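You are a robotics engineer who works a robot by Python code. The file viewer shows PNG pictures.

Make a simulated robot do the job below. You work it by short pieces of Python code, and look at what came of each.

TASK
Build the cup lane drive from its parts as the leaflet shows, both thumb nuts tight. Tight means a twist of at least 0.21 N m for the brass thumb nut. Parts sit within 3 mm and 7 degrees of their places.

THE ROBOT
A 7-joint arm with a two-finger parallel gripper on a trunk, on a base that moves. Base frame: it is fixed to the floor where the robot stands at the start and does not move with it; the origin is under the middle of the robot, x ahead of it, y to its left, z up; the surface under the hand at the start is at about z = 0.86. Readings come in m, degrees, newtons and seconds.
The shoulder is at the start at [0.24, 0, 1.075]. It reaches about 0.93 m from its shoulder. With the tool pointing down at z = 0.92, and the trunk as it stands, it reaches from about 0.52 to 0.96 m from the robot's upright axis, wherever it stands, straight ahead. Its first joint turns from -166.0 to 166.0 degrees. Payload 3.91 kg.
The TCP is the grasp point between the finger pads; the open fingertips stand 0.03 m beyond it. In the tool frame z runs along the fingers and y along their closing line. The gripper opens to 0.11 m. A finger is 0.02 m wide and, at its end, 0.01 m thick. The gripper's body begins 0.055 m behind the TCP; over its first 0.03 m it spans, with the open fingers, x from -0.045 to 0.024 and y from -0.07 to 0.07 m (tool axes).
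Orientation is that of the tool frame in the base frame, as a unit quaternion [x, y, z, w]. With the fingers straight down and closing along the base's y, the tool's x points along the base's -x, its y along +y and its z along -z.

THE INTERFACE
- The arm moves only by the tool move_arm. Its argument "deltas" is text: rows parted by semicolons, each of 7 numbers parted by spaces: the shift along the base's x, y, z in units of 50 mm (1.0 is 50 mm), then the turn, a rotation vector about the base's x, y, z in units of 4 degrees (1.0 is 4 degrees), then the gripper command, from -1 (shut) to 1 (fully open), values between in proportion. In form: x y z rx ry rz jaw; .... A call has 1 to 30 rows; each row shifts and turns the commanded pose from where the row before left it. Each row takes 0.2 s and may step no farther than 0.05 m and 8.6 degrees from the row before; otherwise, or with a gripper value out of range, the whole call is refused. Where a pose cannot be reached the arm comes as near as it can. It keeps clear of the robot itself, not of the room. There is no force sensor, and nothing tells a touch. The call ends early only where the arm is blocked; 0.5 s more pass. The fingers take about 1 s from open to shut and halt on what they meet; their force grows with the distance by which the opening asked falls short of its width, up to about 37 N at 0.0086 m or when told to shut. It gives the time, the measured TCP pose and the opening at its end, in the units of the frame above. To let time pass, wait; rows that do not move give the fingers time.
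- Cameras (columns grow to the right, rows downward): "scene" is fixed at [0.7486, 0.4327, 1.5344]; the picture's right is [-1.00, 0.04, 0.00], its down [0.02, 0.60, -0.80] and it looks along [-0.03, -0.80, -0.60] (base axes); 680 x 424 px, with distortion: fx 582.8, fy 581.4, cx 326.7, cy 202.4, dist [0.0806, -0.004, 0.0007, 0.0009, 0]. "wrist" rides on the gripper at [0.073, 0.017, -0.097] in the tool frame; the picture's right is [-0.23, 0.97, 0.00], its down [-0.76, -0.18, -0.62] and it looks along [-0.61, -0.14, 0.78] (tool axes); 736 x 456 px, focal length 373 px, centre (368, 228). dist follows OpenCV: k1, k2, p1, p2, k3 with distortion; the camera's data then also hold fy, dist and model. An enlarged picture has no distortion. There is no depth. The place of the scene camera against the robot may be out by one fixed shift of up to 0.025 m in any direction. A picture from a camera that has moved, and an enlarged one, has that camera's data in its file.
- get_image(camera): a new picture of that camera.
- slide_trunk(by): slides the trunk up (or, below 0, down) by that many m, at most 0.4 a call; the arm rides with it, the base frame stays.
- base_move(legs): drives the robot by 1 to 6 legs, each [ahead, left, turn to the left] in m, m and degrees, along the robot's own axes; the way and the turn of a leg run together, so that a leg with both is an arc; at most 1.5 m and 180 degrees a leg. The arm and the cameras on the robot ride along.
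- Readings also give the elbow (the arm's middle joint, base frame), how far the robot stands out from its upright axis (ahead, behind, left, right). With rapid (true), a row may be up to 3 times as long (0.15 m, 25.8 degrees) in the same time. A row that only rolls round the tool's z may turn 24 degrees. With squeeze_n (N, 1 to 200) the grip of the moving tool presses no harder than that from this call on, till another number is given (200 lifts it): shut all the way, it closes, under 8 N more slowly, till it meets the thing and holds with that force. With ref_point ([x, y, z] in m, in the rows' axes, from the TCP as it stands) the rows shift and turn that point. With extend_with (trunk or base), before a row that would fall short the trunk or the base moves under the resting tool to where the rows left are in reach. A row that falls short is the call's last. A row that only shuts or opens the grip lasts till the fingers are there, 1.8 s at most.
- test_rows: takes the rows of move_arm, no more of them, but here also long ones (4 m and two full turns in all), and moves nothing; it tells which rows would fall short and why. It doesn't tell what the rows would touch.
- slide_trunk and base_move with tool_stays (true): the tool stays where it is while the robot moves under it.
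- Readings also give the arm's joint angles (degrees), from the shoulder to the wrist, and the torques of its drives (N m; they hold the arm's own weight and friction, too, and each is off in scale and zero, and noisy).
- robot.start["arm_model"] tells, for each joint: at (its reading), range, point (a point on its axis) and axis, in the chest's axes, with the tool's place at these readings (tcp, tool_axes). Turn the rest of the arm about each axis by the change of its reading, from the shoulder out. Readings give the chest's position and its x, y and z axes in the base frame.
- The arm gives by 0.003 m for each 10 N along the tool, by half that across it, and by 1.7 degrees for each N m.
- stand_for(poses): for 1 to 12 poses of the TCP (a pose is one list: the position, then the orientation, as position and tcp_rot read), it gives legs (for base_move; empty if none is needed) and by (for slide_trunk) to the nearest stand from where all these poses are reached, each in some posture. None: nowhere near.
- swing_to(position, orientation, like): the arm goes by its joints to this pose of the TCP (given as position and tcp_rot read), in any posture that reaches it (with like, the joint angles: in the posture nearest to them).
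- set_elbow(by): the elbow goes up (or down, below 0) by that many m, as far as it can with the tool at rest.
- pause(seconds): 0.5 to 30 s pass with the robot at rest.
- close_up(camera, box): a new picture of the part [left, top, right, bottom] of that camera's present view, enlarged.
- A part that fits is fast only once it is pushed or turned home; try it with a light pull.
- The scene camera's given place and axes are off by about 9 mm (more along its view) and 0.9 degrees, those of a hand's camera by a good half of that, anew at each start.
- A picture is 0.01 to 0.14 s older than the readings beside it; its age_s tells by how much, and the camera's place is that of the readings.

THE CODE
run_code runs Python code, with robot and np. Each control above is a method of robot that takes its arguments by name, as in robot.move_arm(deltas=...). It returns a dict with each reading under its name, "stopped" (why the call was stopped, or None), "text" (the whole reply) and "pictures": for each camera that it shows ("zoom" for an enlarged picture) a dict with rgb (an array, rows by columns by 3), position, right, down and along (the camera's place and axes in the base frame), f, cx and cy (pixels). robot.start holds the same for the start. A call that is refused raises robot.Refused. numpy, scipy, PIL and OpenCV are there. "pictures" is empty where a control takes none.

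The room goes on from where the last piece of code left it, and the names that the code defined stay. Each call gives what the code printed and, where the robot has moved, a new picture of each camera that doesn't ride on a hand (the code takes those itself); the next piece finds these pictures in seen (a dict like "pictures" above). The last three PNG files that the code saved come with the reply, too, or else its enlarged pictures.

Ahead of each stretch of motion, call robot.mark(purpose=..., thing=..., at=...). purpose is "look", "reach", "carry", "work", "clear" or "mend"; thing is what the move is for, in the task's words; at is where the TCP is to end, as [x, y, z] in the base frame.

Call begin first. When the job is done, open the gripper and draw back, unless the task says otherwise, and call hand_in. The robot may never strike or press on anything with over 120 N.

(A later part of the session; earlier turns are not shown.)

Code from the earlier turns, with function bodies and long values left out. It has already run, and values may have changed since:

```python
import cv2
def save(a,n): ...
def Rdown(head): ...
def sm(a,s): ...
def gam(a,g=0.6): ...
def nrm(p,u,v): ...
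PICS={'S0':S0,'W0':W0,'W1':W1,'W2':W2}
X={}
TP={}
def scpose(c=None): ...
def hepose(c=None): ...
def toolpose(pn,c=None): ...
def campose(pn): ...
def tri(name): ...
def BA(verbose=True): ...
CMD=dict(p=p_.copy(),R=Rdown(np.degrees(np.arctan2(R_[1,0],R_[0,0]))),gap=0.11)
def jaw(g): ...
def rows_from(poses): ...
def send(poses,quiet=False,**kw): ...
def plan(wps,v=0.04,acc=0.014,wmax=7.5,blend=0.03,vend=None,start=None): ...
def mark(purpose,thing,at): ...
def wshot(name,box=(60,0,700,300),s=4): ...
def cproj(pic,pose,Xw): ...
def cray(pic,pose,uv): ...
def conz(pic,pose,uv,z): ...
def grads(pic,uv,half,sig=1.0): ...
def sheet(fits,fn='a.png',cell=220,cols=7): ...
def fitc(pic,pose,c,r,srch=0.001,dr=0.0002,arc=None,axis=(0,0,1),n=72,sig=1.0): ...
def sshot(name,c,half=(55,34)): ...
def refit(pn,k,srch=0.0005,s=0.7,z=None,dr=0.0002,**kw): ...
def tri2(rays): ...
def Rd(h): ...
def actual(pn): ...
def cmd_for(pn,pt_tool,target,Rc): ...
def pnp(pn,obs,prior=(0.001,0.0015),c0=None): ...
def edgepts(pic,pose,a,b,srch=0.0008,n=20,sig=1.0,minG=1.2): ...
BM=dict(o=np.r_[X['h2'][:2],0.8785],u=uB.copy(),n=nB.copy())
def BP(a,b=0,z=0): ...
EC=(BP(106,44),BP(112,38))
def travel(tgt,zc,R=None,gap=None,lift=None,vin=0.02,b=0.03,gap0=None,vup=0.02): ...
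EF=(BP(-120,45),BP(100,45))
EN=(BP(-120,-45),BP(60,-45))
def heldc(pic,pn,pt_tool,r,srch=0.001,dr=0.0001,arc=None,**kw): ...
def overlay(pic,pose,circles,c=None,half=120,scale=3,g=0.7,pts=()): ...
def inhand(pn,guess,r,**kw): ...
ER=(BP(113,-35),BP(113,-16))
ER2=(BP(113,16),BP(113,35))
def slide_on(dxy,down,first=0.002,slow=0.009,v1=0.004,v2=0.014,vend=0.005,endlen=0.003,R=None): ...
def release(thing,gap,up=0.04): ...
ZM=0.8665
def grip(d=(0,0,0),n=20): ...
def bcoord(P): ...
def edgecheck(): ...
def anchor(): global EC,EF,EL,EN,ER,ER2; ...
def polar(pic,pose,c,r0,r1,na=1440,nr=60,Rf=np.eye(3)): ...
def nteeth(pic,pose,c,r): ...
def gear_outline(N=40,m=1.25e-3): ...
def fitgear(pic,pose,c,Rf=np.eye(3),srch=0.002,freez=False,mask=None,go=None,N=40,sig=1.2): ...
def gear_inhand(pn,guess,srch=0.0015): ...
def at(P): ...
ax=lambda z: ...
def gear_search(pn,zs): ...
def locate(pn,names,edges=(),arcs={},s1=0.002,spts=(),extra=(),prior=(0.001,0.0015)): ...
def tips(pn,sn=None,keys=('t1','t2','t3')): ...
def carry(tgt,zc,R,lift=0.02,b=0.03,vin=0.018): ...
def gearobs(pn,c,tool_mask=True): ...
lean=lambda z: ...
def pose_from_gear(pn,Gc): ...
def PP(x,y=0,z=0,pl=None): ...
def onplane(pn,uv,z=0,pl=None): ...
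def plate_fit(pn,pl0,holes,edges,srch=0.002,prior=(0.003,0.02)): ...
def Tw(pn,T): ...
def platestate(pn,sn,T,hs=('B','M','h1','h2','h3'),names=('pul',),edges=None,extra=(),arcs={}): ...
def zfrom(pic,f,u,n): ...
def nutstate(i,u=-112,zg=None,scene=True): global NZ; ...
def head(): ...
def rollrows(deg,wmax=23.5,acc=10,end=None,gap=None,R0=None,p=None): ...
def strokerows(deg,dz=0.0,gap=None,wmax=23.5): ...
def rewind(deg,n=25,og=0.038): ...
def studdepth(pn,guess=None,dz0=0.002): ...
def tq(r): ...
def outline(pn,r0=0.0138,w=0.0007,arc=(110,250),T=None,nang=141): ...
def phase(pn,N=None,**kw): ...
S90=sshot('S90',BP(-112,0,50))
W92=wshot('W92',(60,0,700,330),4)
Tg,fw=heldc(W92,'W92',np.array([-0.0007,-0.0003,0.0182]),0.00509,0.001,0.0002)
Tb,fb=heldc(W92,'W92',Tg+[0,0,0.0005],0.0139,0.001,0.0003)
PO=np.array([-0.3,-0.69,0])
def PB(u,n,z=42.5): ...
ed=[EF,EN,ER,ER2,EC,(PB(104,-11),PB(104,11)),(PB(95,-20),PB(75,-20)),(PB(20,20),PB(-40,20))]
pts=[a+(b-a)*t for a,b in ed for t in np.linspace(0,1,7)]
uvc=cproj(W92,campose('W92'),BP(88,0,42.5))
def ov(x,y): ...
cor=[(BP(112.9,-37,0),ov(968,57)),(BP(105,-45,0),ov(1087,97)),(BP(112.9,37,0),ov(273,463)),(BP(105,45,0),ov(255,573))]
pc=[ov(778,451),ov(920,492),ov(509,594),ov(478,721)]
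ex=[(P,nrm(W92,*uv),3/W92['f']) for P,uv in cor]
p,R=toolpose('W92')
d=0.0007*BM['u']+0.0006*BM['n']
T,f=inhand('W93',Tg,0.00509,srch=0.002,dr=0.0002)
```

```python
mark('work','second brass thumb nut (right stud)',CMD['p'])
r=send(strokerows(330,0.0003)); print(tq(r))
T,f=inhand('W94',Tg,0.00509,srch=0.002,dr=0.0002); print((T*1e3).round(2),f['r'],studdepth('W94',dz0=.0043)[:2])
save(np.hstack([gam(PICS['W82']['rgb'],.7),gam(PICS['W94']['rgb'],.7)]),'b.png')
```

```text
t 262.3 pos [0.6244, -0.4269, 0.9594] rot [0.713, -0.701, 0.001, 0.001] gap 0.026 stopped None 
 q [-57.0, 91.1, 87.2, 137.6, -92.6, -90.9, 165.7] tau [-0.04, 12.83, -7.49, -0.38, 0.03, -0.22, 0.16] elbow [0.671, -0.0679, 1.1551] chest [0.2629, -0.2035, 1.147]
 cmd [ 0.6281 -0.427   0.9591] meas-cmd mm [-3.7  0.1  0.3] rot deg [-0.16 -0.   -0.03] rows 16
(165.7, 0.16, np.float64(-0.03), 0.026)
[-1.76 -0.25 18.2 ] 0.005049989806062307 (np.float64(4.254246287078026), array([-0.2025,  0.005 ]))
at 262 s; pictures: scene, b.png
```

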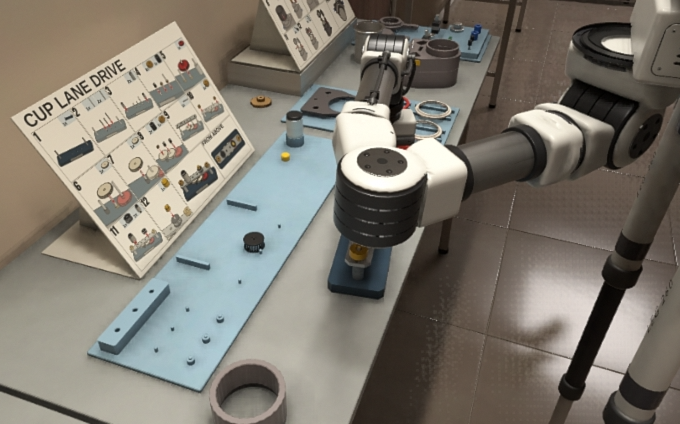

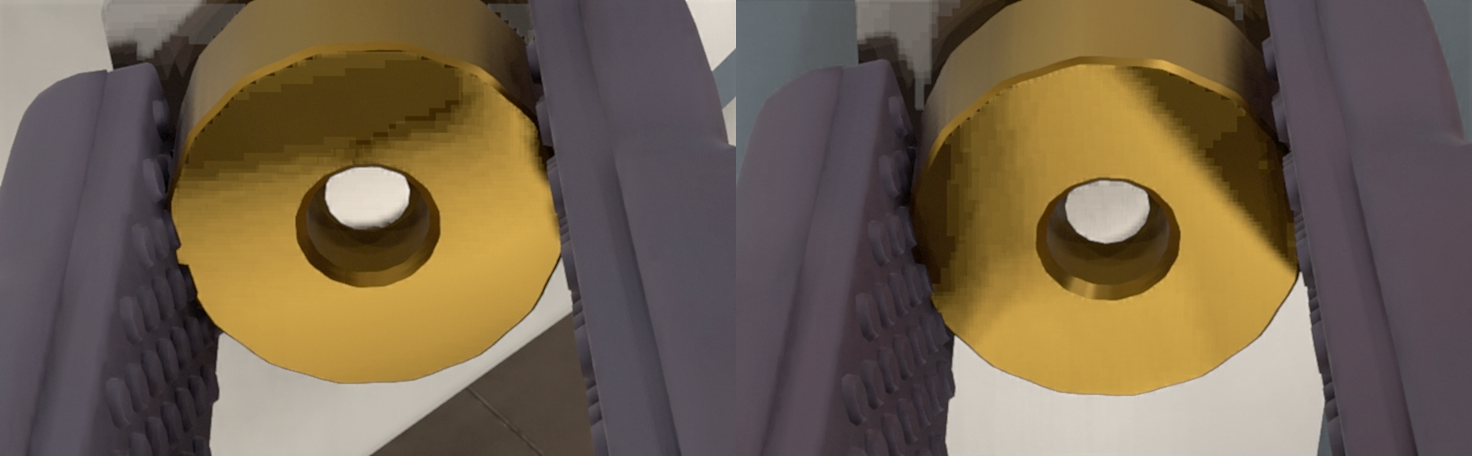

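```python
dep=4.25
for k in range(3):
    mark('work','second brass thumb nut (right stud)',CMD['p']-[0,0,0.0012])
    r=rewind(334 if k==0 else 336,n=15)
    r=send(strokerows(336,-0.00105)); q=tq(r)
    pn='W95_%d'%k; T,f=inhand(pn,Tg,0.00509,srch=0.003,dr=0.0002); d_=studdepth(pn,dz0=(dep-1.17)/1e3)[0]; print('>>',q,(T*1e3).round(2),'depth',round(d_,2))
    if abs(dep-1.17-d_)>0.3 or r['elbow'][2]<1.08 or q[1]>0.33: print('unexpected'); break
    dep=d_
save(np.hstack([gam(PICS['W85']['rgb'],.7),gam(PICS[pn]['rgb'],.7)]),'b.png')
```

```text
t 267.8 pos [0.6242, -0.4267, 0.959] rot [-0.537, 0.844, 0.001, 0.002] gap 0.0274 stopped None 
 q [-56.7, 102.8, 92.4, 137.4, -97.1, -79.1, -167.4] tau [0.4, 12.93, -7.63, -1.56, 0.11, 0.22, 0.13] elbow [0.6661, -0.0765, 1.2298] chest [0.2627, -0.2025, 1.1501]
 cmd [ 0.6281 -0.427   0.9591] meas-cmd mm [-3.9  0.3 -0.1] rot deg [ 0.22 -0.13 -0.07] rows 19
t 271.6 pos [0.6245, -0.425, 0.9571] rot [-0.701, 0.713, 0.0, 0.002] gap 0.026 stopped None 
 q [-56.8, 89.1, 88.9, 137.5, -90.2, -91.7, 167.6] tau [1.74, 12.52, -8.64, -0.74, 0.31, 0.82, 0.19] elbow [0.6729, -0.0654, 1.1565] chest [0.2628, -0.2022, 1.1585]
 cmd [ 0.6281 -0.427   0.958 ] meas-cmd mm [-3.6  2.  -1. ] rot deg [ 0.16 -0.16  0.03] rows 17
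>> (167.6, 0.19, np.float64(0.03), 0.026) [-0.5 -0.3 18.2] depth 3.22
t 277.2 pos [0.6246, -0.4267, 0.9595] rot [-0.54, 0.842, 0.001, 0.002] gap 0.0274 stopped None 
 q [-56.8, 87.9, 90.5, 137.5, -88.2, -91.4, -168.7] tau [1.3, 12.89, -7.61, -0.17, 0.02, 0.21, 0.13] elbow [0.6728, -0.0704, 1.1548] chest [0.2632, -0.203, 1.1708]
 cmd [ 0.6281 -0.427   0.958 ] meas-cmd mm [-3.5  0.3  1.5] rot deg [ 0.22 -0.13  0.35] rows 19
t 281.5 pos [0.6239, -0.4263, 0.9593] rot [-0.702, 0.712, -0.001, 0.002] gap 0.0263 stopped None 
 q [-56.8, 89.8, 91.1, 137.6, -88.8, -89.5, 167.4] tau [1.63, 12.48, -6.77, -0.67, 0.31, 0.26, 0.09] elbow [0.6709, -0.0685, 1.1696] chest [0.263, -0.2029, 1.171]
 cmd [ 0.6281 -0.427   0.957 ] meas-cmd mm [-4.2  0.7  2.3] rot deg [ 0.08 -0.24  0.19] rows 17
>> (167.4, 0.09, np.float64(0.19), 0.0263) [ 0.14 -0.02 18.2 ] depth 2.11
t 287.8 pos [0.6236, -0.4272, 0.9577] rot [-0.539, 0.842, 0.001, -0.001] gap 0.0271 stopped None 
 q [-57.0, 85.8, 89.6, 137.5, -87.5, -93.3, -168.3] tau [0.98, 12.19, -6.41, -0.39, 0.14, 0.26, 0.19] elbow [0.6695, -0.0662, 1.1437] chest [0.2623, -0.2037, 1.1689]
 cmd [ 0.6281 -0.427   0.957 ] meas-cmd mm [-4.5 -0.2  0.7] rot deg [0.04 0.16 0.25] rows 19
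t 291.6 pos [0.6238, -0.4255, 0.9562] rot [-0.702, 0.712, 0.001, 0.002] gap 0.0261 stopped None 
 q [-56.9, 91.0, 90.8, 137.6, -90.0, -89.0, 167.6] tau [2.34, 12.73, -8.45, -0.89, 0.24, 0.91, 0.21] elbow [0.6717, -0.0686, 1.1683] chest [0.263, -0.2031, 1.1625]
 cmd [ 0.6281 -0.427   0.9559] meas-cmd mm [-4.3  1.5  0.3] rot deg [ 0.24 -0.08  0.19] rows 17
>> (167.6, 0.21, np.float64(0.19), 0.0261) [-0.03 -0.23 18.2 ] depth 1.01
at 292 s; pictures: scene, b.png
```

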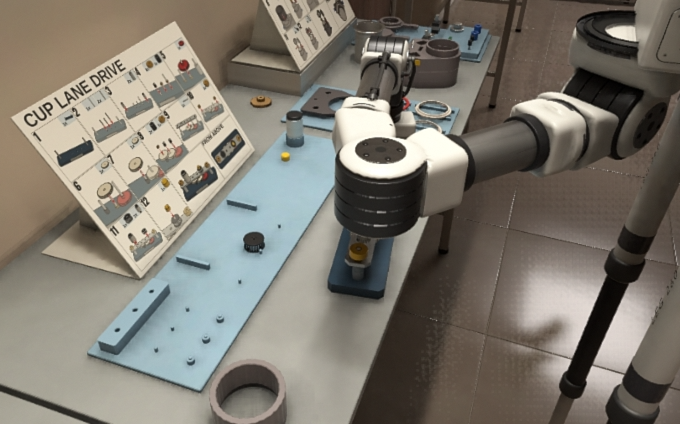

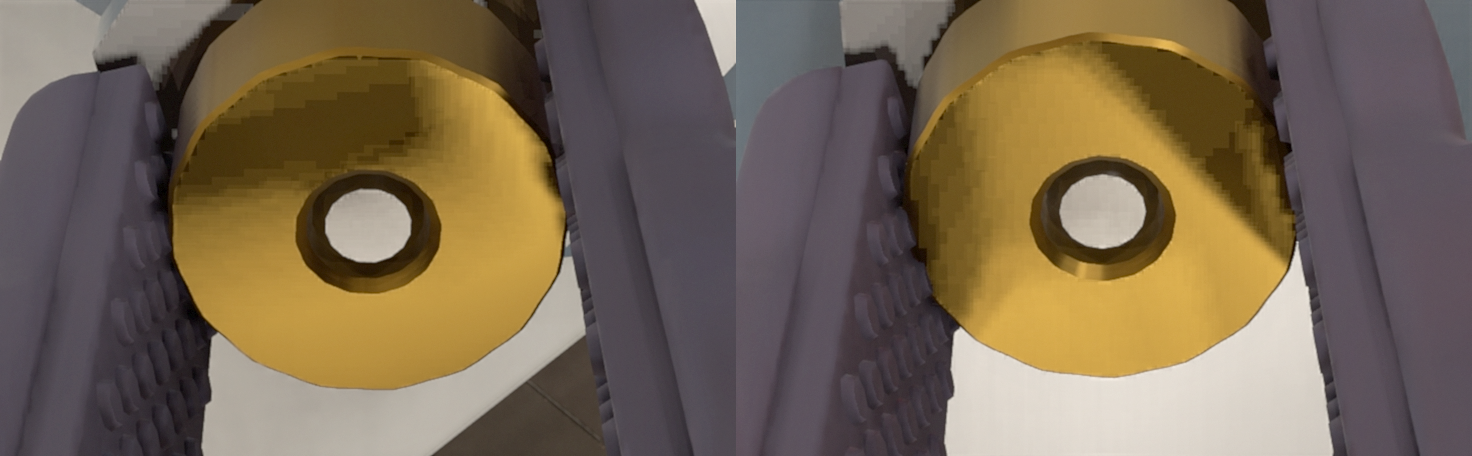

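```python
mark('work','second brass thumb nut (right stud)',CMD['p']-[0,0,0.0008])
r=rewind(336,n=34)
T,f=inhand('W96a',Tg,0.00509,srch=0.003,dr=0.0002); print(tq(r),(T*1e3).round(2),round(studdepth('W96a',dz0=.001)[0],2),phase('W96a',16,arc=(130,240)))
r=send(strokerows(225,-0.0008),quiet=True)
T,f=inhand('W96',Tg,0.00509,srch=0.003,dr=0.0002); print(tq(r),(T*1e3).round(2),round(studdepth('W96',dz0=.0004)[0],2),phase('W96',16,arc=(130,240)))
save(np.hstack([gam(PICS['W96a']['rgb'],.7),gam(PICS['W96']['rgb'],.7)]),'b.png')
```

```text
t 297.3 pos [0.6247, -0.4259, 0.954] rot [-0.539, 0.842, 0.001, 0.001] gap 0.0272 stopped None 
 q [-56.8, 89.2, 90.2, 137.5, -89.4, -90.5, -168.6] tau [0.93, 14.53, -9.92, -0.21, 0.06, 0.22, 0.17] elbow [0.6724, -0.0679, 1.1536] chest [0.2633, -0.2026, 1.1611]
 cmd [ 0.6281 -0.427   0.9559] meas-cmd mm [-3.4  1.1 -2. ] rot deg [ 0.16 -0.04  0.25] rows 19
(-168.6, 0.17, np.float64(0.25), 0.0272) [-2.78 -0.55 18.2 ] 1.02 (0.095, 16, 8.7)
(56.7, 0.34, np.float64(0.15), 0.0259) [-1.42 -0.43 18.2 ] 0.72 (0.087, 16, 18.6)
at 300 s; pictures: scene, b.png
```

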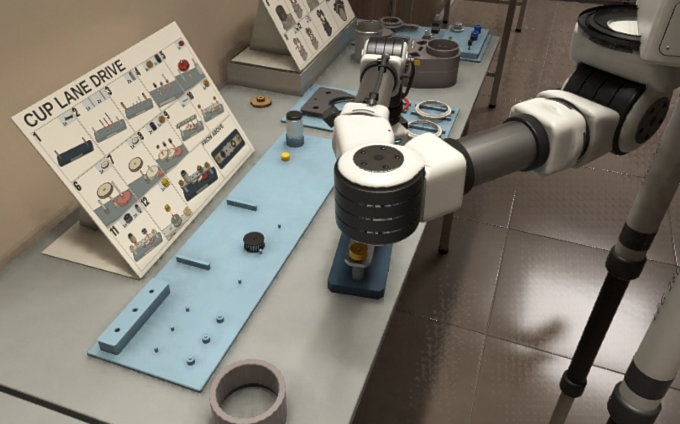

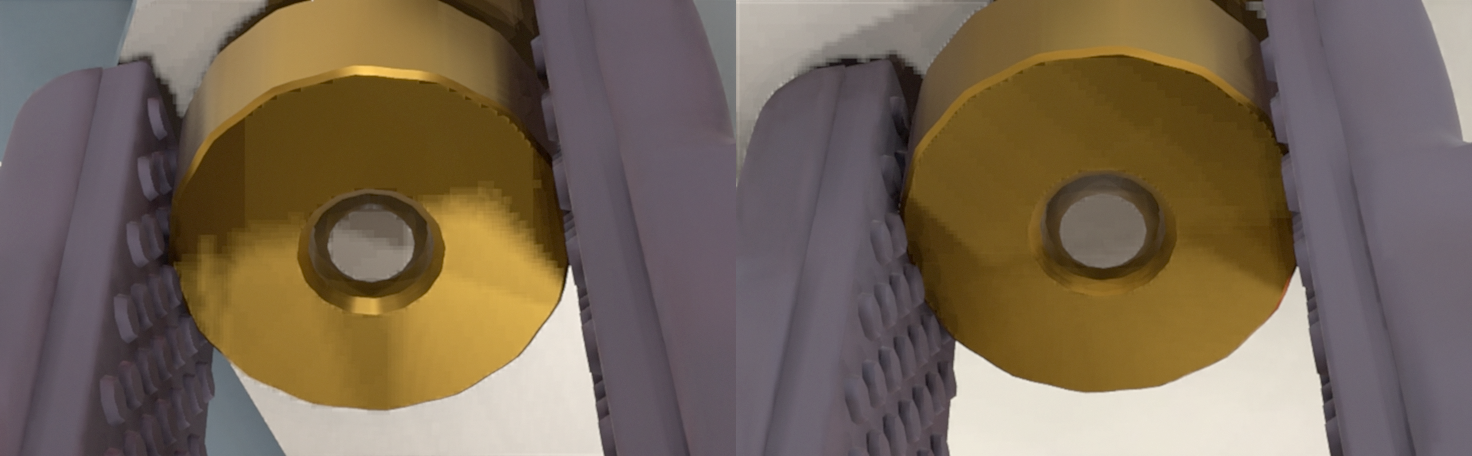

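```python
for k in range(3):
    r=send(rollrows(28,acc=9),quiet=True); q=tq(r); pn='W97_%d'%k
    T,f=inhand(pn,Tg,0.00509,srch=0.003,dr=0.0002); print(q,(T*1e3).round(2),round(studdepth(pn,dz0=.0003)[0],2),phase(pn,16,arc=(130,240)))
    if q[1]>0.5: break
save(np.hstack([gam(PICS['W96']['rgb'],.7),gam(PICS[pn]['rgb'],.7)]),'b.png')
S97=sshot('S97',BP(-112,0,50)); save(np.hstack([gam(S90['rgb'],.7),gam(S97['rgb'],.7)]),'a.png')
```

```text
(84.2, 0.37, np.float64(0.66), 0.0259) [-1.2  -0.47 18.2 ] 0.38 (0.091, 16, 16.7)
(112.2, 0.48, np.float64(0.62), 0.0259) [-1.13 -0.41 18.2 ] 0.33 (0.081, 16, 16.0)
(140.2, 0.41, np.float64(0.5), 0.0265) [-1.59 -0.32 18.2 ] 0.31 (0.092, 16, 10.7)
at 303 s; pictures: scene, b.png, a.png
```

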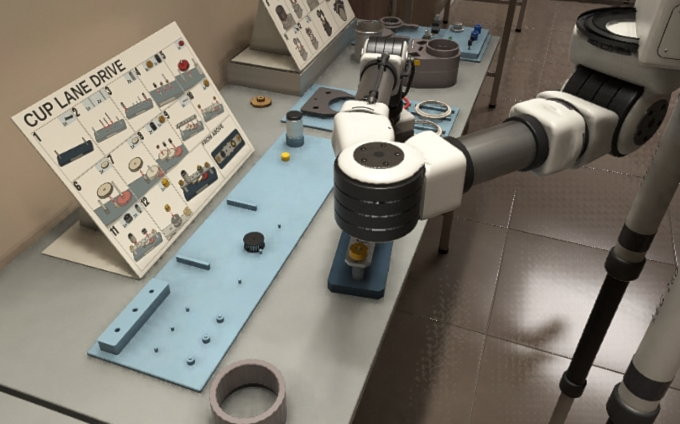

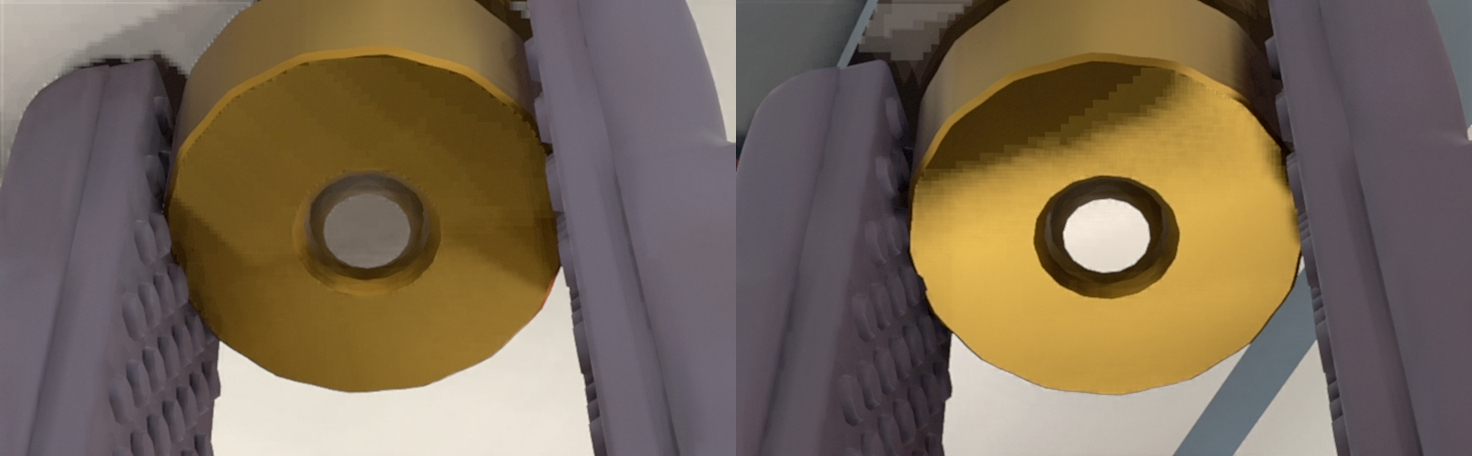

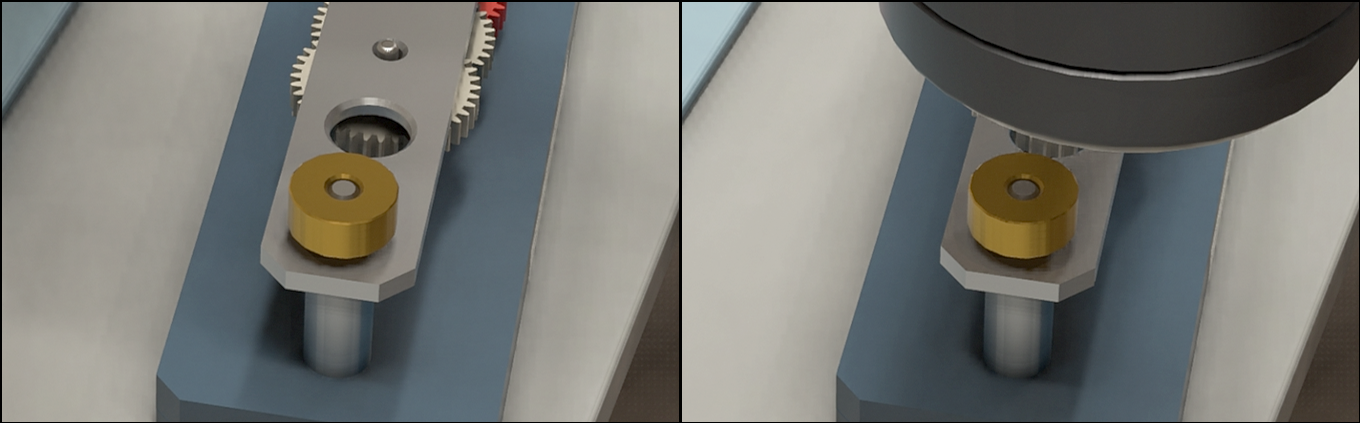

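```python
S98=sshot('S98',X['mot']-[0,0,0.03],half=(55,34)); 
save(cv2.resize(gam(S98['rgb'],.7),None,fx=2,fy=2,interpolation=cv2.INTER_CUBIC),'a.png')
z=robot.close_up(camera='scene',box=[100,150,260,280])['pictures']['zoom']; save(cv2.resize(z['rgb'],None,fx=2,fy=2,interpolation=cv2.INTER_CUBIC),'b.png')
print([k for k in PICS.keys()])
```

```text
['S0', 'W0', 'W1', 'W2', 'W3', 'W4', 'S4', 'W5', 'S5', 'W6', 'W7', 'W8', 'W9', 'W10', 'W11', 'W12', 'W13', 'W14', 'W15', 'W16', 'S16', 'W17', 'S17', 'S18', 'W19', 'S19', 'W20', 'W21', 'W21z', 'W22', 'W22z', 'W23', 'W23z', 'W24', 'W25', 'S25', 'S26', 'W27', 'W28', 'W29', 'W29z', 'S29', 'W30', 'W30z', 'W31', 'W32', 'W32z', 'W33', 'W33z', 'S33', 'W34', 'W34z', 'W35', 'W36', 'W36z', 'W37', 'W37z', 'S37', 'W38', 'W38z', 'W39', 'W40', 'W41', 'S41', 'W42', 'W43', 'W43z', 'W44', 'W44z', 'W45', 'W46', 'W46z', 'W47', 'W48', 'W48z', 'S48', 'W48y', 'W49', 'W49z', 'S49', 'W50', 'W50z', 'S50', 'W51', 'W52', 'W53', 'W53z', 'S53', 'W54', 'W54z', 'S54', 'W55', 'S55', 'W56', 'W57', 'W57z', 'W58', 'S58', 'W58z', 'S59', 'W60', 'W61z', 'W62', 'S62', 'W62z', 'W63', 'W63z', 'W64', 'W64z', 'W65z', 'W66', 'W66z', 'W67', 'W67z', 'W68', 'W69', 'W70', 'W71', 'S71', 'W72', 'S72', 'W73', 'S73', 'W74', 'S74', 'W75', 'S75', 'W76', 'W76z', 'S76', 'W77z', 'W78', 'S78', 'S79', 'W79', 'W80', 'S80', 'W81', 'S81', 'W82', 'S82', 'W83a', 'W83', 'S83', 'W84a', 'S84a', 'W84', 'S84', 'W85a', 'W85', 'S85', 'W86a', 'W86', 'S86', 'W87_0', 'W87_1', 'S87', 'W88_0', 'W88_1', 'S88', 'W89', 'S89', 'W90', 'S90', 'W91', 'S91', 'W92', 'S92', 'W93', 'W94', 'W95_0', 'W95_1', 'W95_2', 'W96a', 'W96', 'W97_0', 'W97_1', 'W97_2', 'S97', 'S98']
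at 303 s; pictures: a.png, b.png
```

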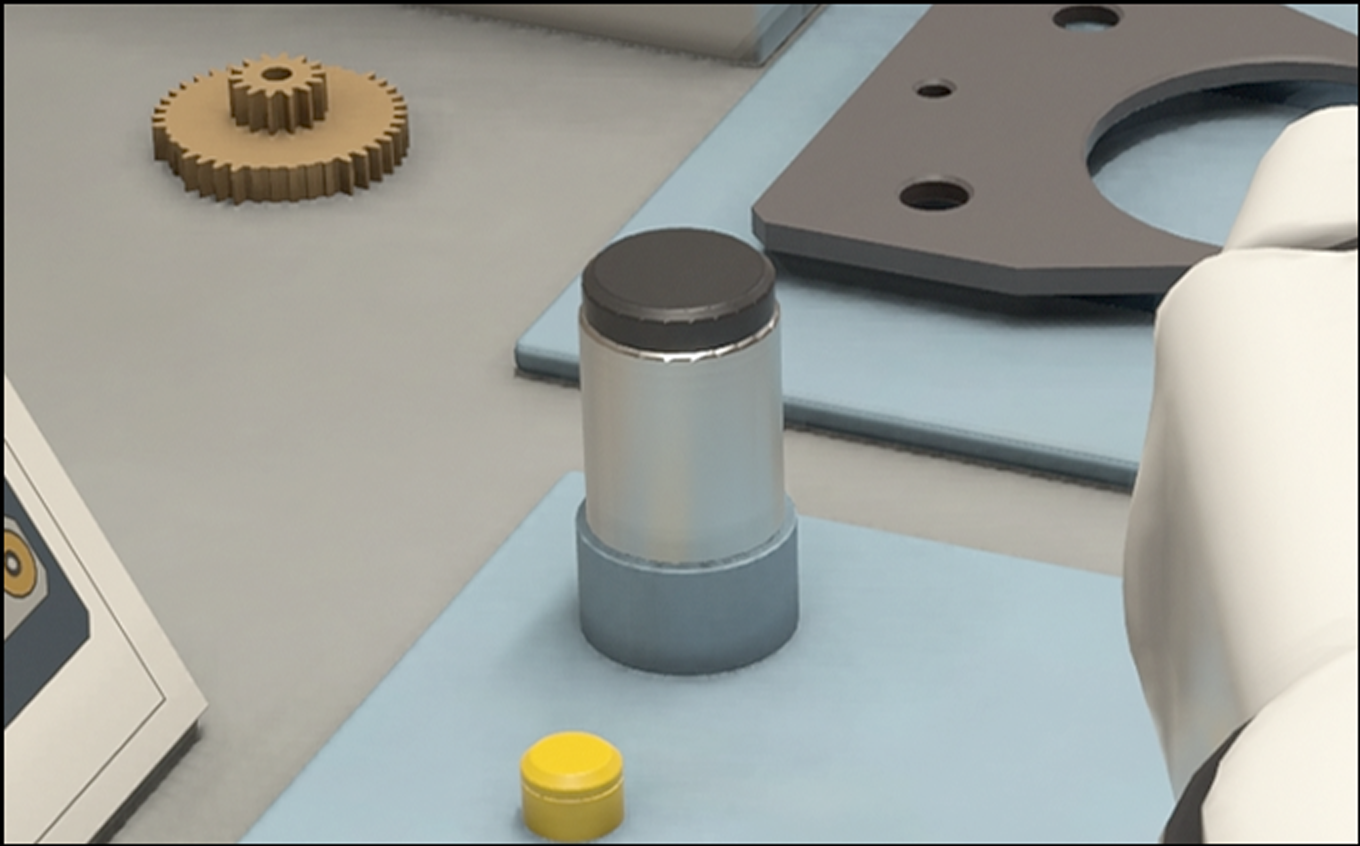

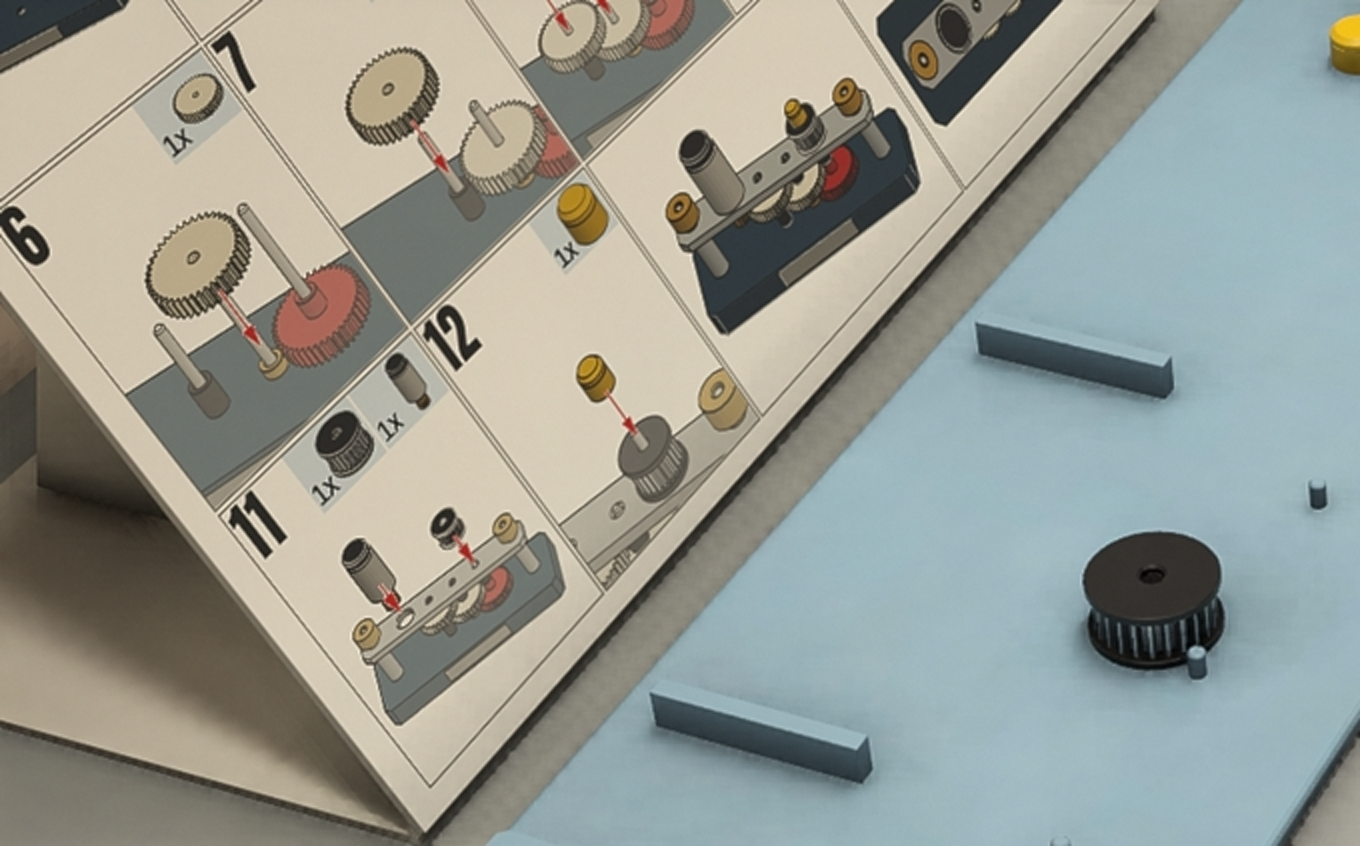

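```python
print(head())
release('second brass thumb nut (right stud)',0.042)
tgt=np.array([0.7787,-0.6678,0.9745])
mark('reach','motor',tgt-[0,0,0.04])
p0=CMD['p']; h0=head()
ps=plan([dict(p=p0+[0,0,0.014],v=0.014,b=0,R=Rdown(h0+5)),dict(p=np.r_[p0[:2],1.0],R=Rdown(h0+18),b=0.025),dict(p=np.r_[tgt[:2],1.0],R=Rdown(64),gap=0.058,b=0.02),dict(p=tgt,R=Rdown(76),v=0.02)],wmax=8)
r=send(ps)
W99=wshot('W99',(60,0,700,330),4); save(sm(gam(W99['rgb'],.7),0.6),'a.png')
S99=sshot('S99',X['mot']-[0,0,0.02]); save(gam(S99['rgb'],.7),'b.png')
```

```text
-63.99999999999986
t 310.2 pos [0.7742, -0.6677, 0.9745] rot [0.786, 0.618, -0.002, 0.001] gap 0.0577 stopped None 
 q [-17.1, 94.5, 93.0, 79.8, -95.1, -87.7, 18.6] tau [0.9, 20.84, -9.37, -1.58, 0.05, 0.2, 0.14] elbow [0.7078, -0.3099, 1.1909] chest [0.2629, -0.2019, 1.1635]
 cmd [ 0.7787 -0.6678  0.9745] meas-cmd mm [-4.5  0.1  0. ] rot deg [-0.23  0.11  0.35] rows 21
at 310 s; pictures: scene, a.png, b.png
```

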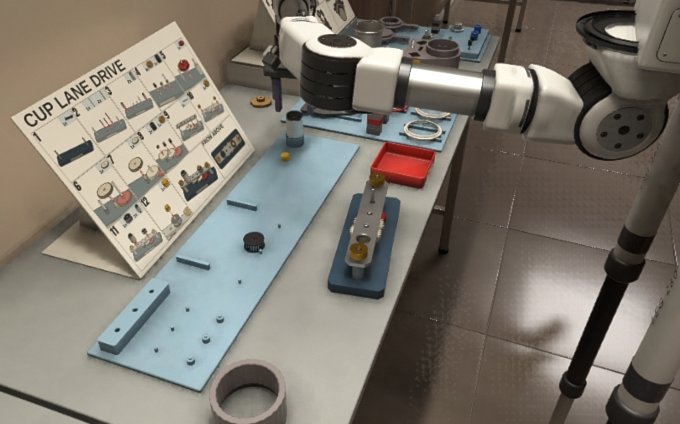

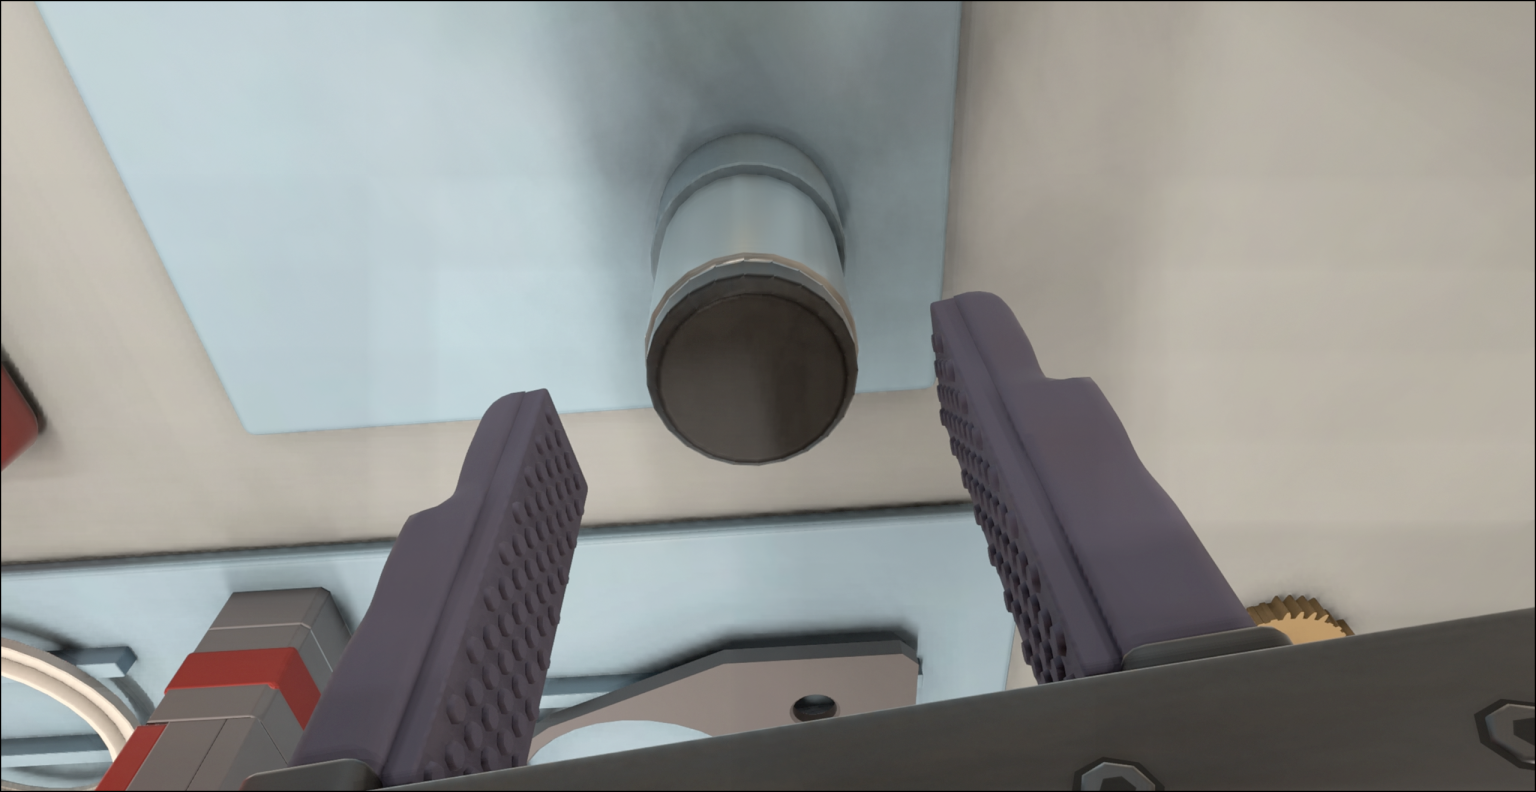

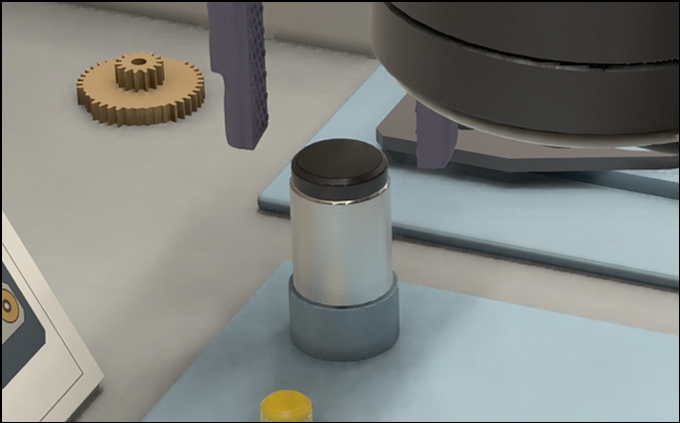

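```python
fl=[]
for rr in (0.0149,0.0158,0.017):
    T,f=heldc(W99,'W99',np.array([0,0,0.0392]),rr,0.003,0.0004); print(rr,(T*1e3).round(2),round(f['r']*1e3,2)); fl.append(('w',f))
for rr,dz in ((0.0149,0),(0.0158,0),(0.017,-0.001)):
    f=fitc(S99,scpose(),X['mot']+[0,0,dz],rr,0.002,0.0004); print(f['c'].round(4),round(f['r']*1e3,2)); fl.append(('s',f))
sheet(fl,'a.png',cell=450,cols=3)
c=X['mot']
save(overlay(S99,scpose(),[(c,0.016),(c-[0,0,0.008],0.0175),(np.r_[c[:2],ZM+0.022],0.0175),(np.r_[c[:2],ZM+0.022],0.0195),(np.r_[c[:2],ZM],0.0195)],c=c-[0,0,0.035],half=(90,130),scale=4),'b.png')
```

```text
0.0149 [-2.48  0.09 39.2 ] 15.3
0.0158 [-1.3  -0.14 39.2 ] 16.2
0.017 [-0.56  0.69 39.2 ] 17.2
[ 0.7756 -0.6699  0.9368] 15.3
[ 0.7756 -0.6699  0.9368] 15.4
[ 0.7753 -0.6687  0.9358] 17.4
at 310 s; pictures: a.png, b.png
```

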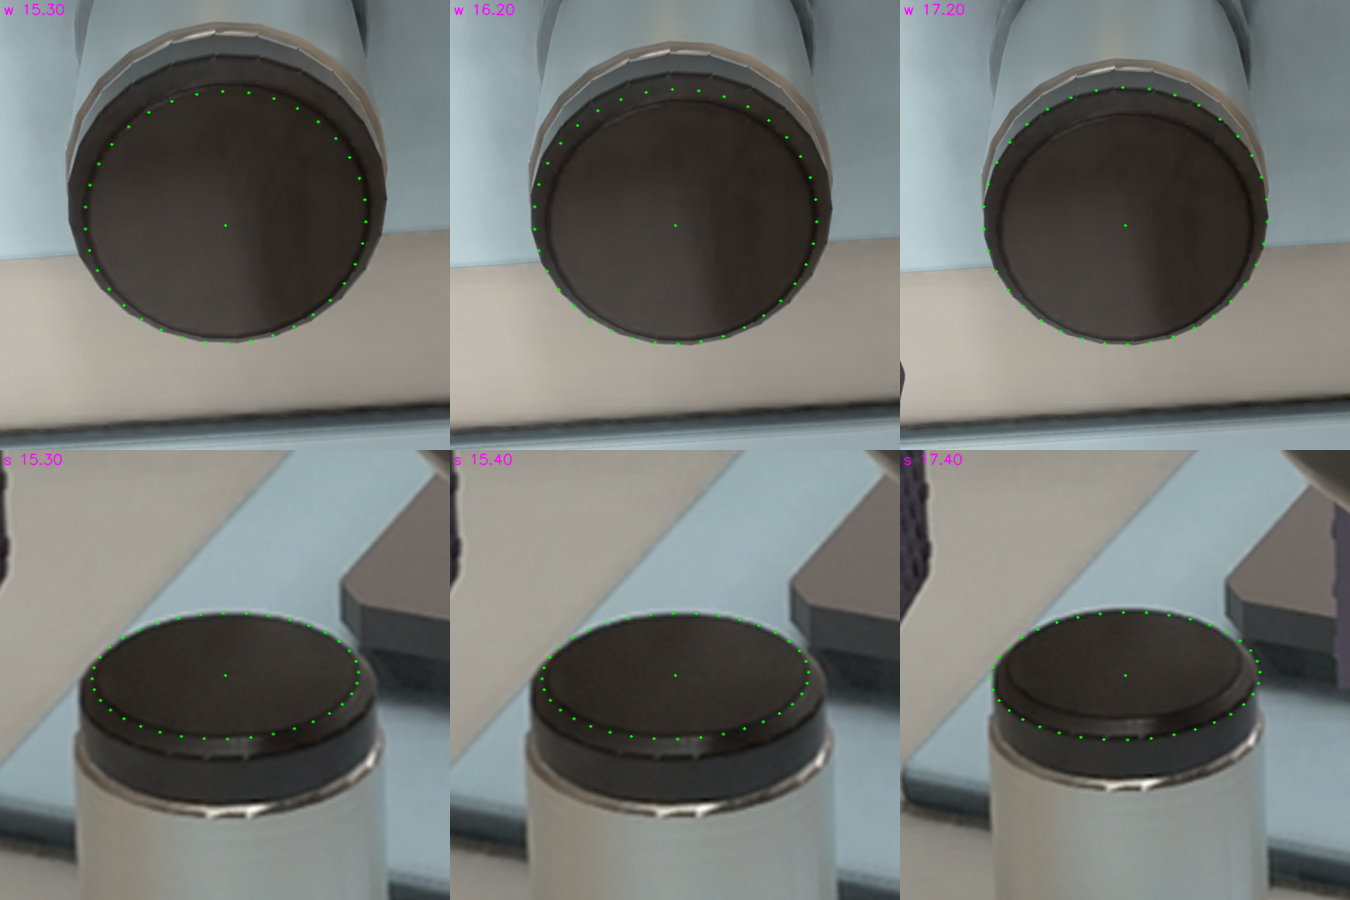

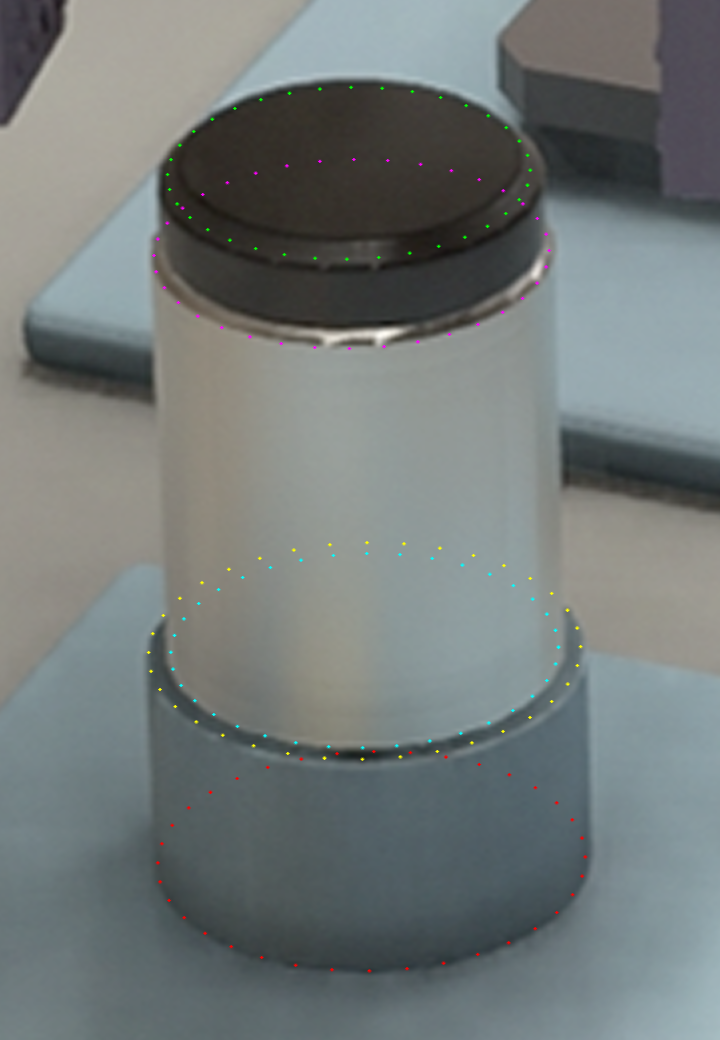

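```python
d=CMD['R']@np.array([-0.0005,0.0008,0]); tgt=CMD['p']+d+[0,0,-0.040]
ps=plan([dict(p=tgt,v=0.016,gap=0.05)],acc=0.008); ps.append((tgt,CMD['R'],0.0))
r=send(ps,squeeze_n=28)
W100=wshot('W100',(240,100,500,320),5)
Tm,f=heldc(W100,'W100',np.array([-0.0005,-0.0003,0.0]),0.0171,0.002,0.0004); print((Tm*1e3).round(2),f['r'])
S100=sshot('S100',X['mot']-[0,0,0.02]); save(gam(S100['rgb'],.7),'b.png')
save(gam(W100['rgb'],.6),'a.png'); sheet([('m',f)],'c.png',cell=500)
```

```text
t 312.4 pos [0.7752, -0.6678, 0.9348] rot [0.786, 0.618, -0.002, 0.001] gap 0.0351 stopped None 
 q [-16.8, 90.9, 94.7, 79.3, -92.0, -85.4, 18.7] tau [0.69, 21.23, -9.23, -0.49, 0.06, 0.31, 0.11] elbow [0.7054, -0.3126, 1.1635] chest [0.2631, -0.202, 1.1634]
 cmd [ 0.7794 -0.6685  0.9345] meas-cmd mm [-4.2  0.7  0.3] rot deg [-0.23  0.11  0.35] rows 6
[-1.15 -0.52 -0.  ] 0.017435533225520276
at 312 s; pictures: scene, b.png, a.png, c.png
```

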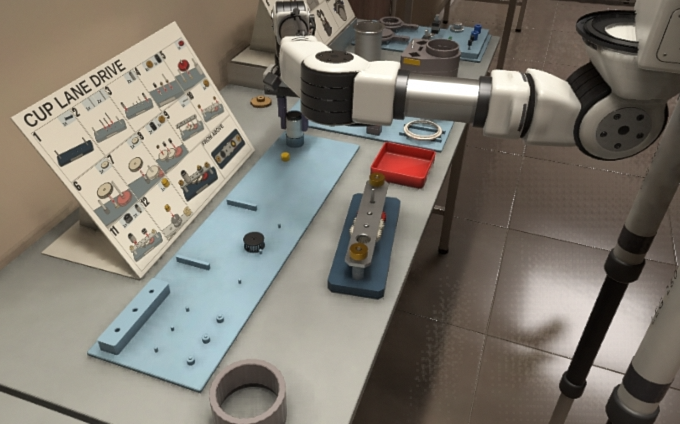

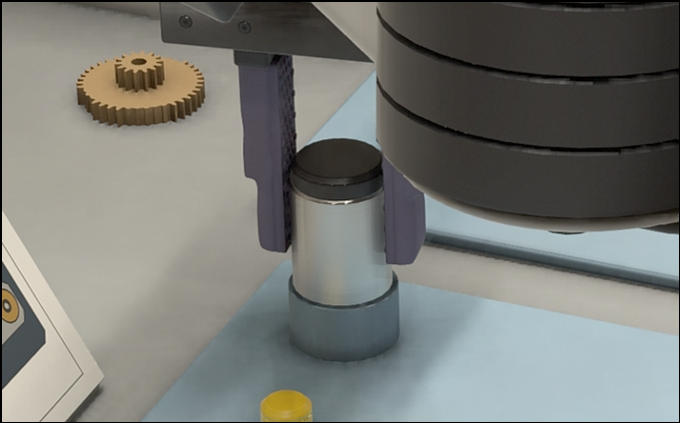

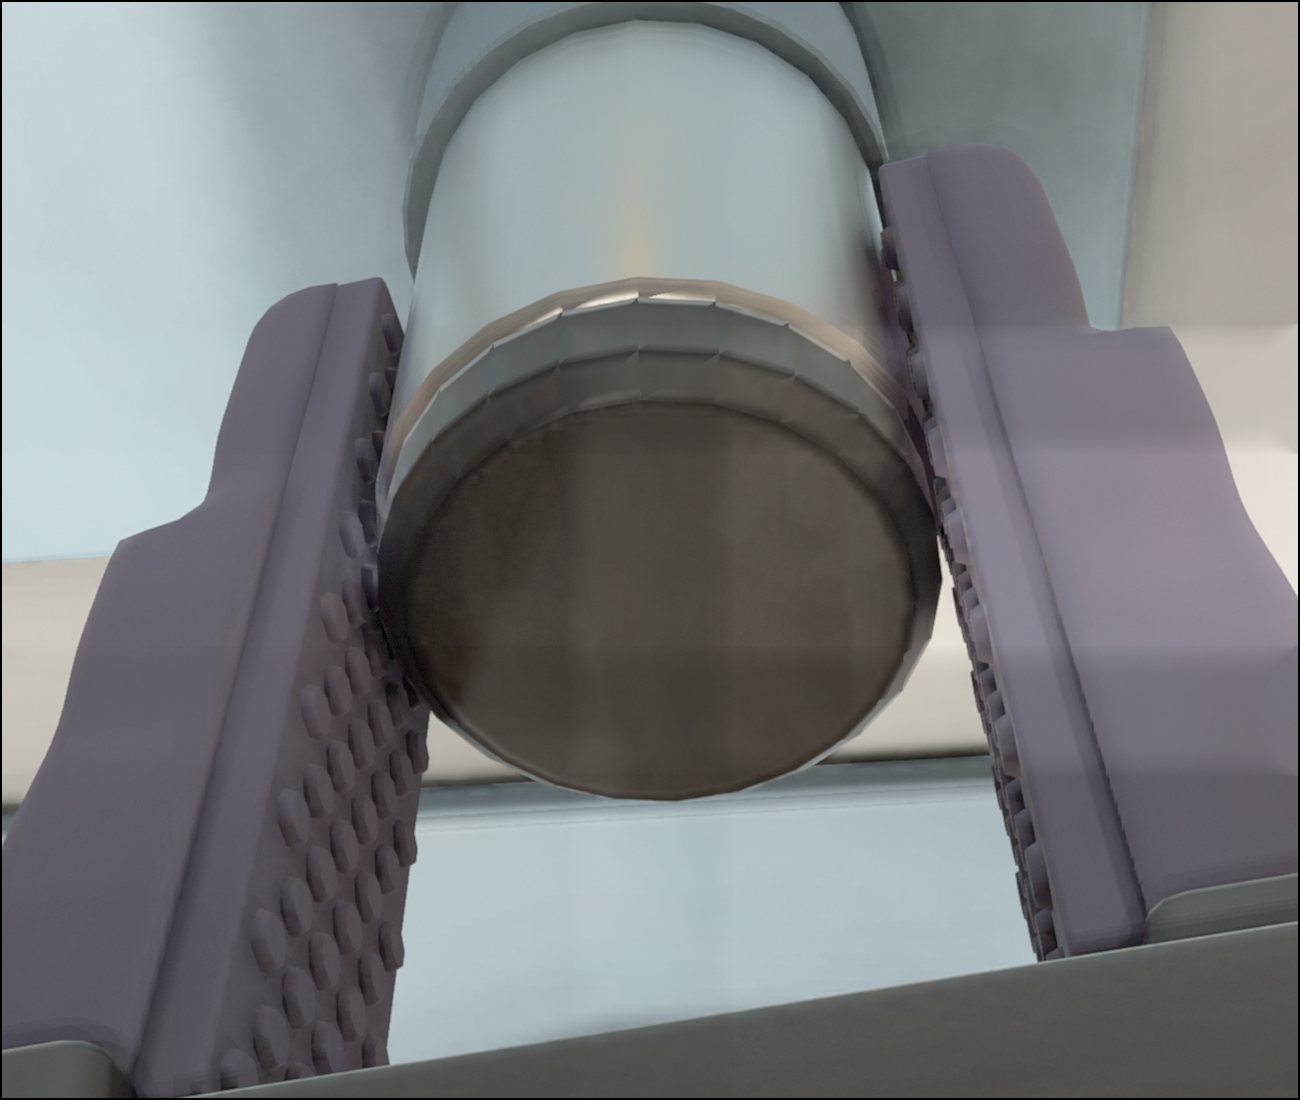

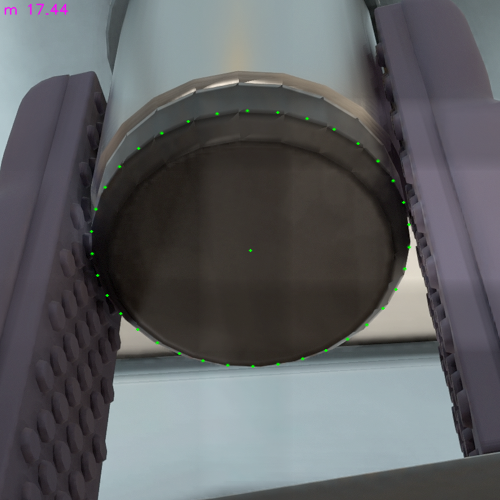

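```python
Tm=np.array([-0.0007,-0.0004,0.0]); R76=Rdown(76)
HM=BP(-67.8,-0.69,42.5)
tgt=np.r_[(HM-R76@Tm)[:2]+[0.0031,-0.0005],0.997]
mark('carry','motor',tgt-[0,0,0.028])
p0=CMD['p']
ps=plan([dict(p=p0+[0,0,0.002],v=0.003,b=0),dict(p=p0+[0,0,0.028],b=0,v=0.012),dict(p=np.r_[p0[:2],1.03],b=0.05,v=0.03),dict(p=np.r_[tgt[:2],1.03],b=0.025,v=0.036),dict(p=tgt,v=0.016)],acc=0.011)
r=send(ps)
W101=wshot('W101',(60,0,700,330),4); save(sm(gam(W101['rgb'],.7),0.6),'a.png')
S101=sshot('S101',HM+[0,0,0.035],half=(55,50)); save(cv2.resize(gam(S101['rgb'],.7),None,fx=1.6,fy=1.6,interpolation=cv2.INTER_CUBIC),'b.png')
```

```text
t 317.1 pos [0.6607, -0.2746, 0.9957] rot [0.786, 0.618, -0.002, 0.001] gap 0.0351 stopped None 
 q [-87.0, 92.7, 83.9, 140.4, -96.6, -91.7, 27.4] tau [0.97, 12.65, -7.74, -1.22, 0.15, 0.28, 0.16] elbow [0.5418, 0.0681, 1.1884] chest [0.2639, -0.2026, 1.1655]
 cmd [ 0.6649 -0.2745  0.997 ] meas-cmd mm [-4.2 -0.1 -1.3] rot deg [-0.23  0.11  0.35] rows 21
at 317 s; pictures: scene, a.png, b.png
```

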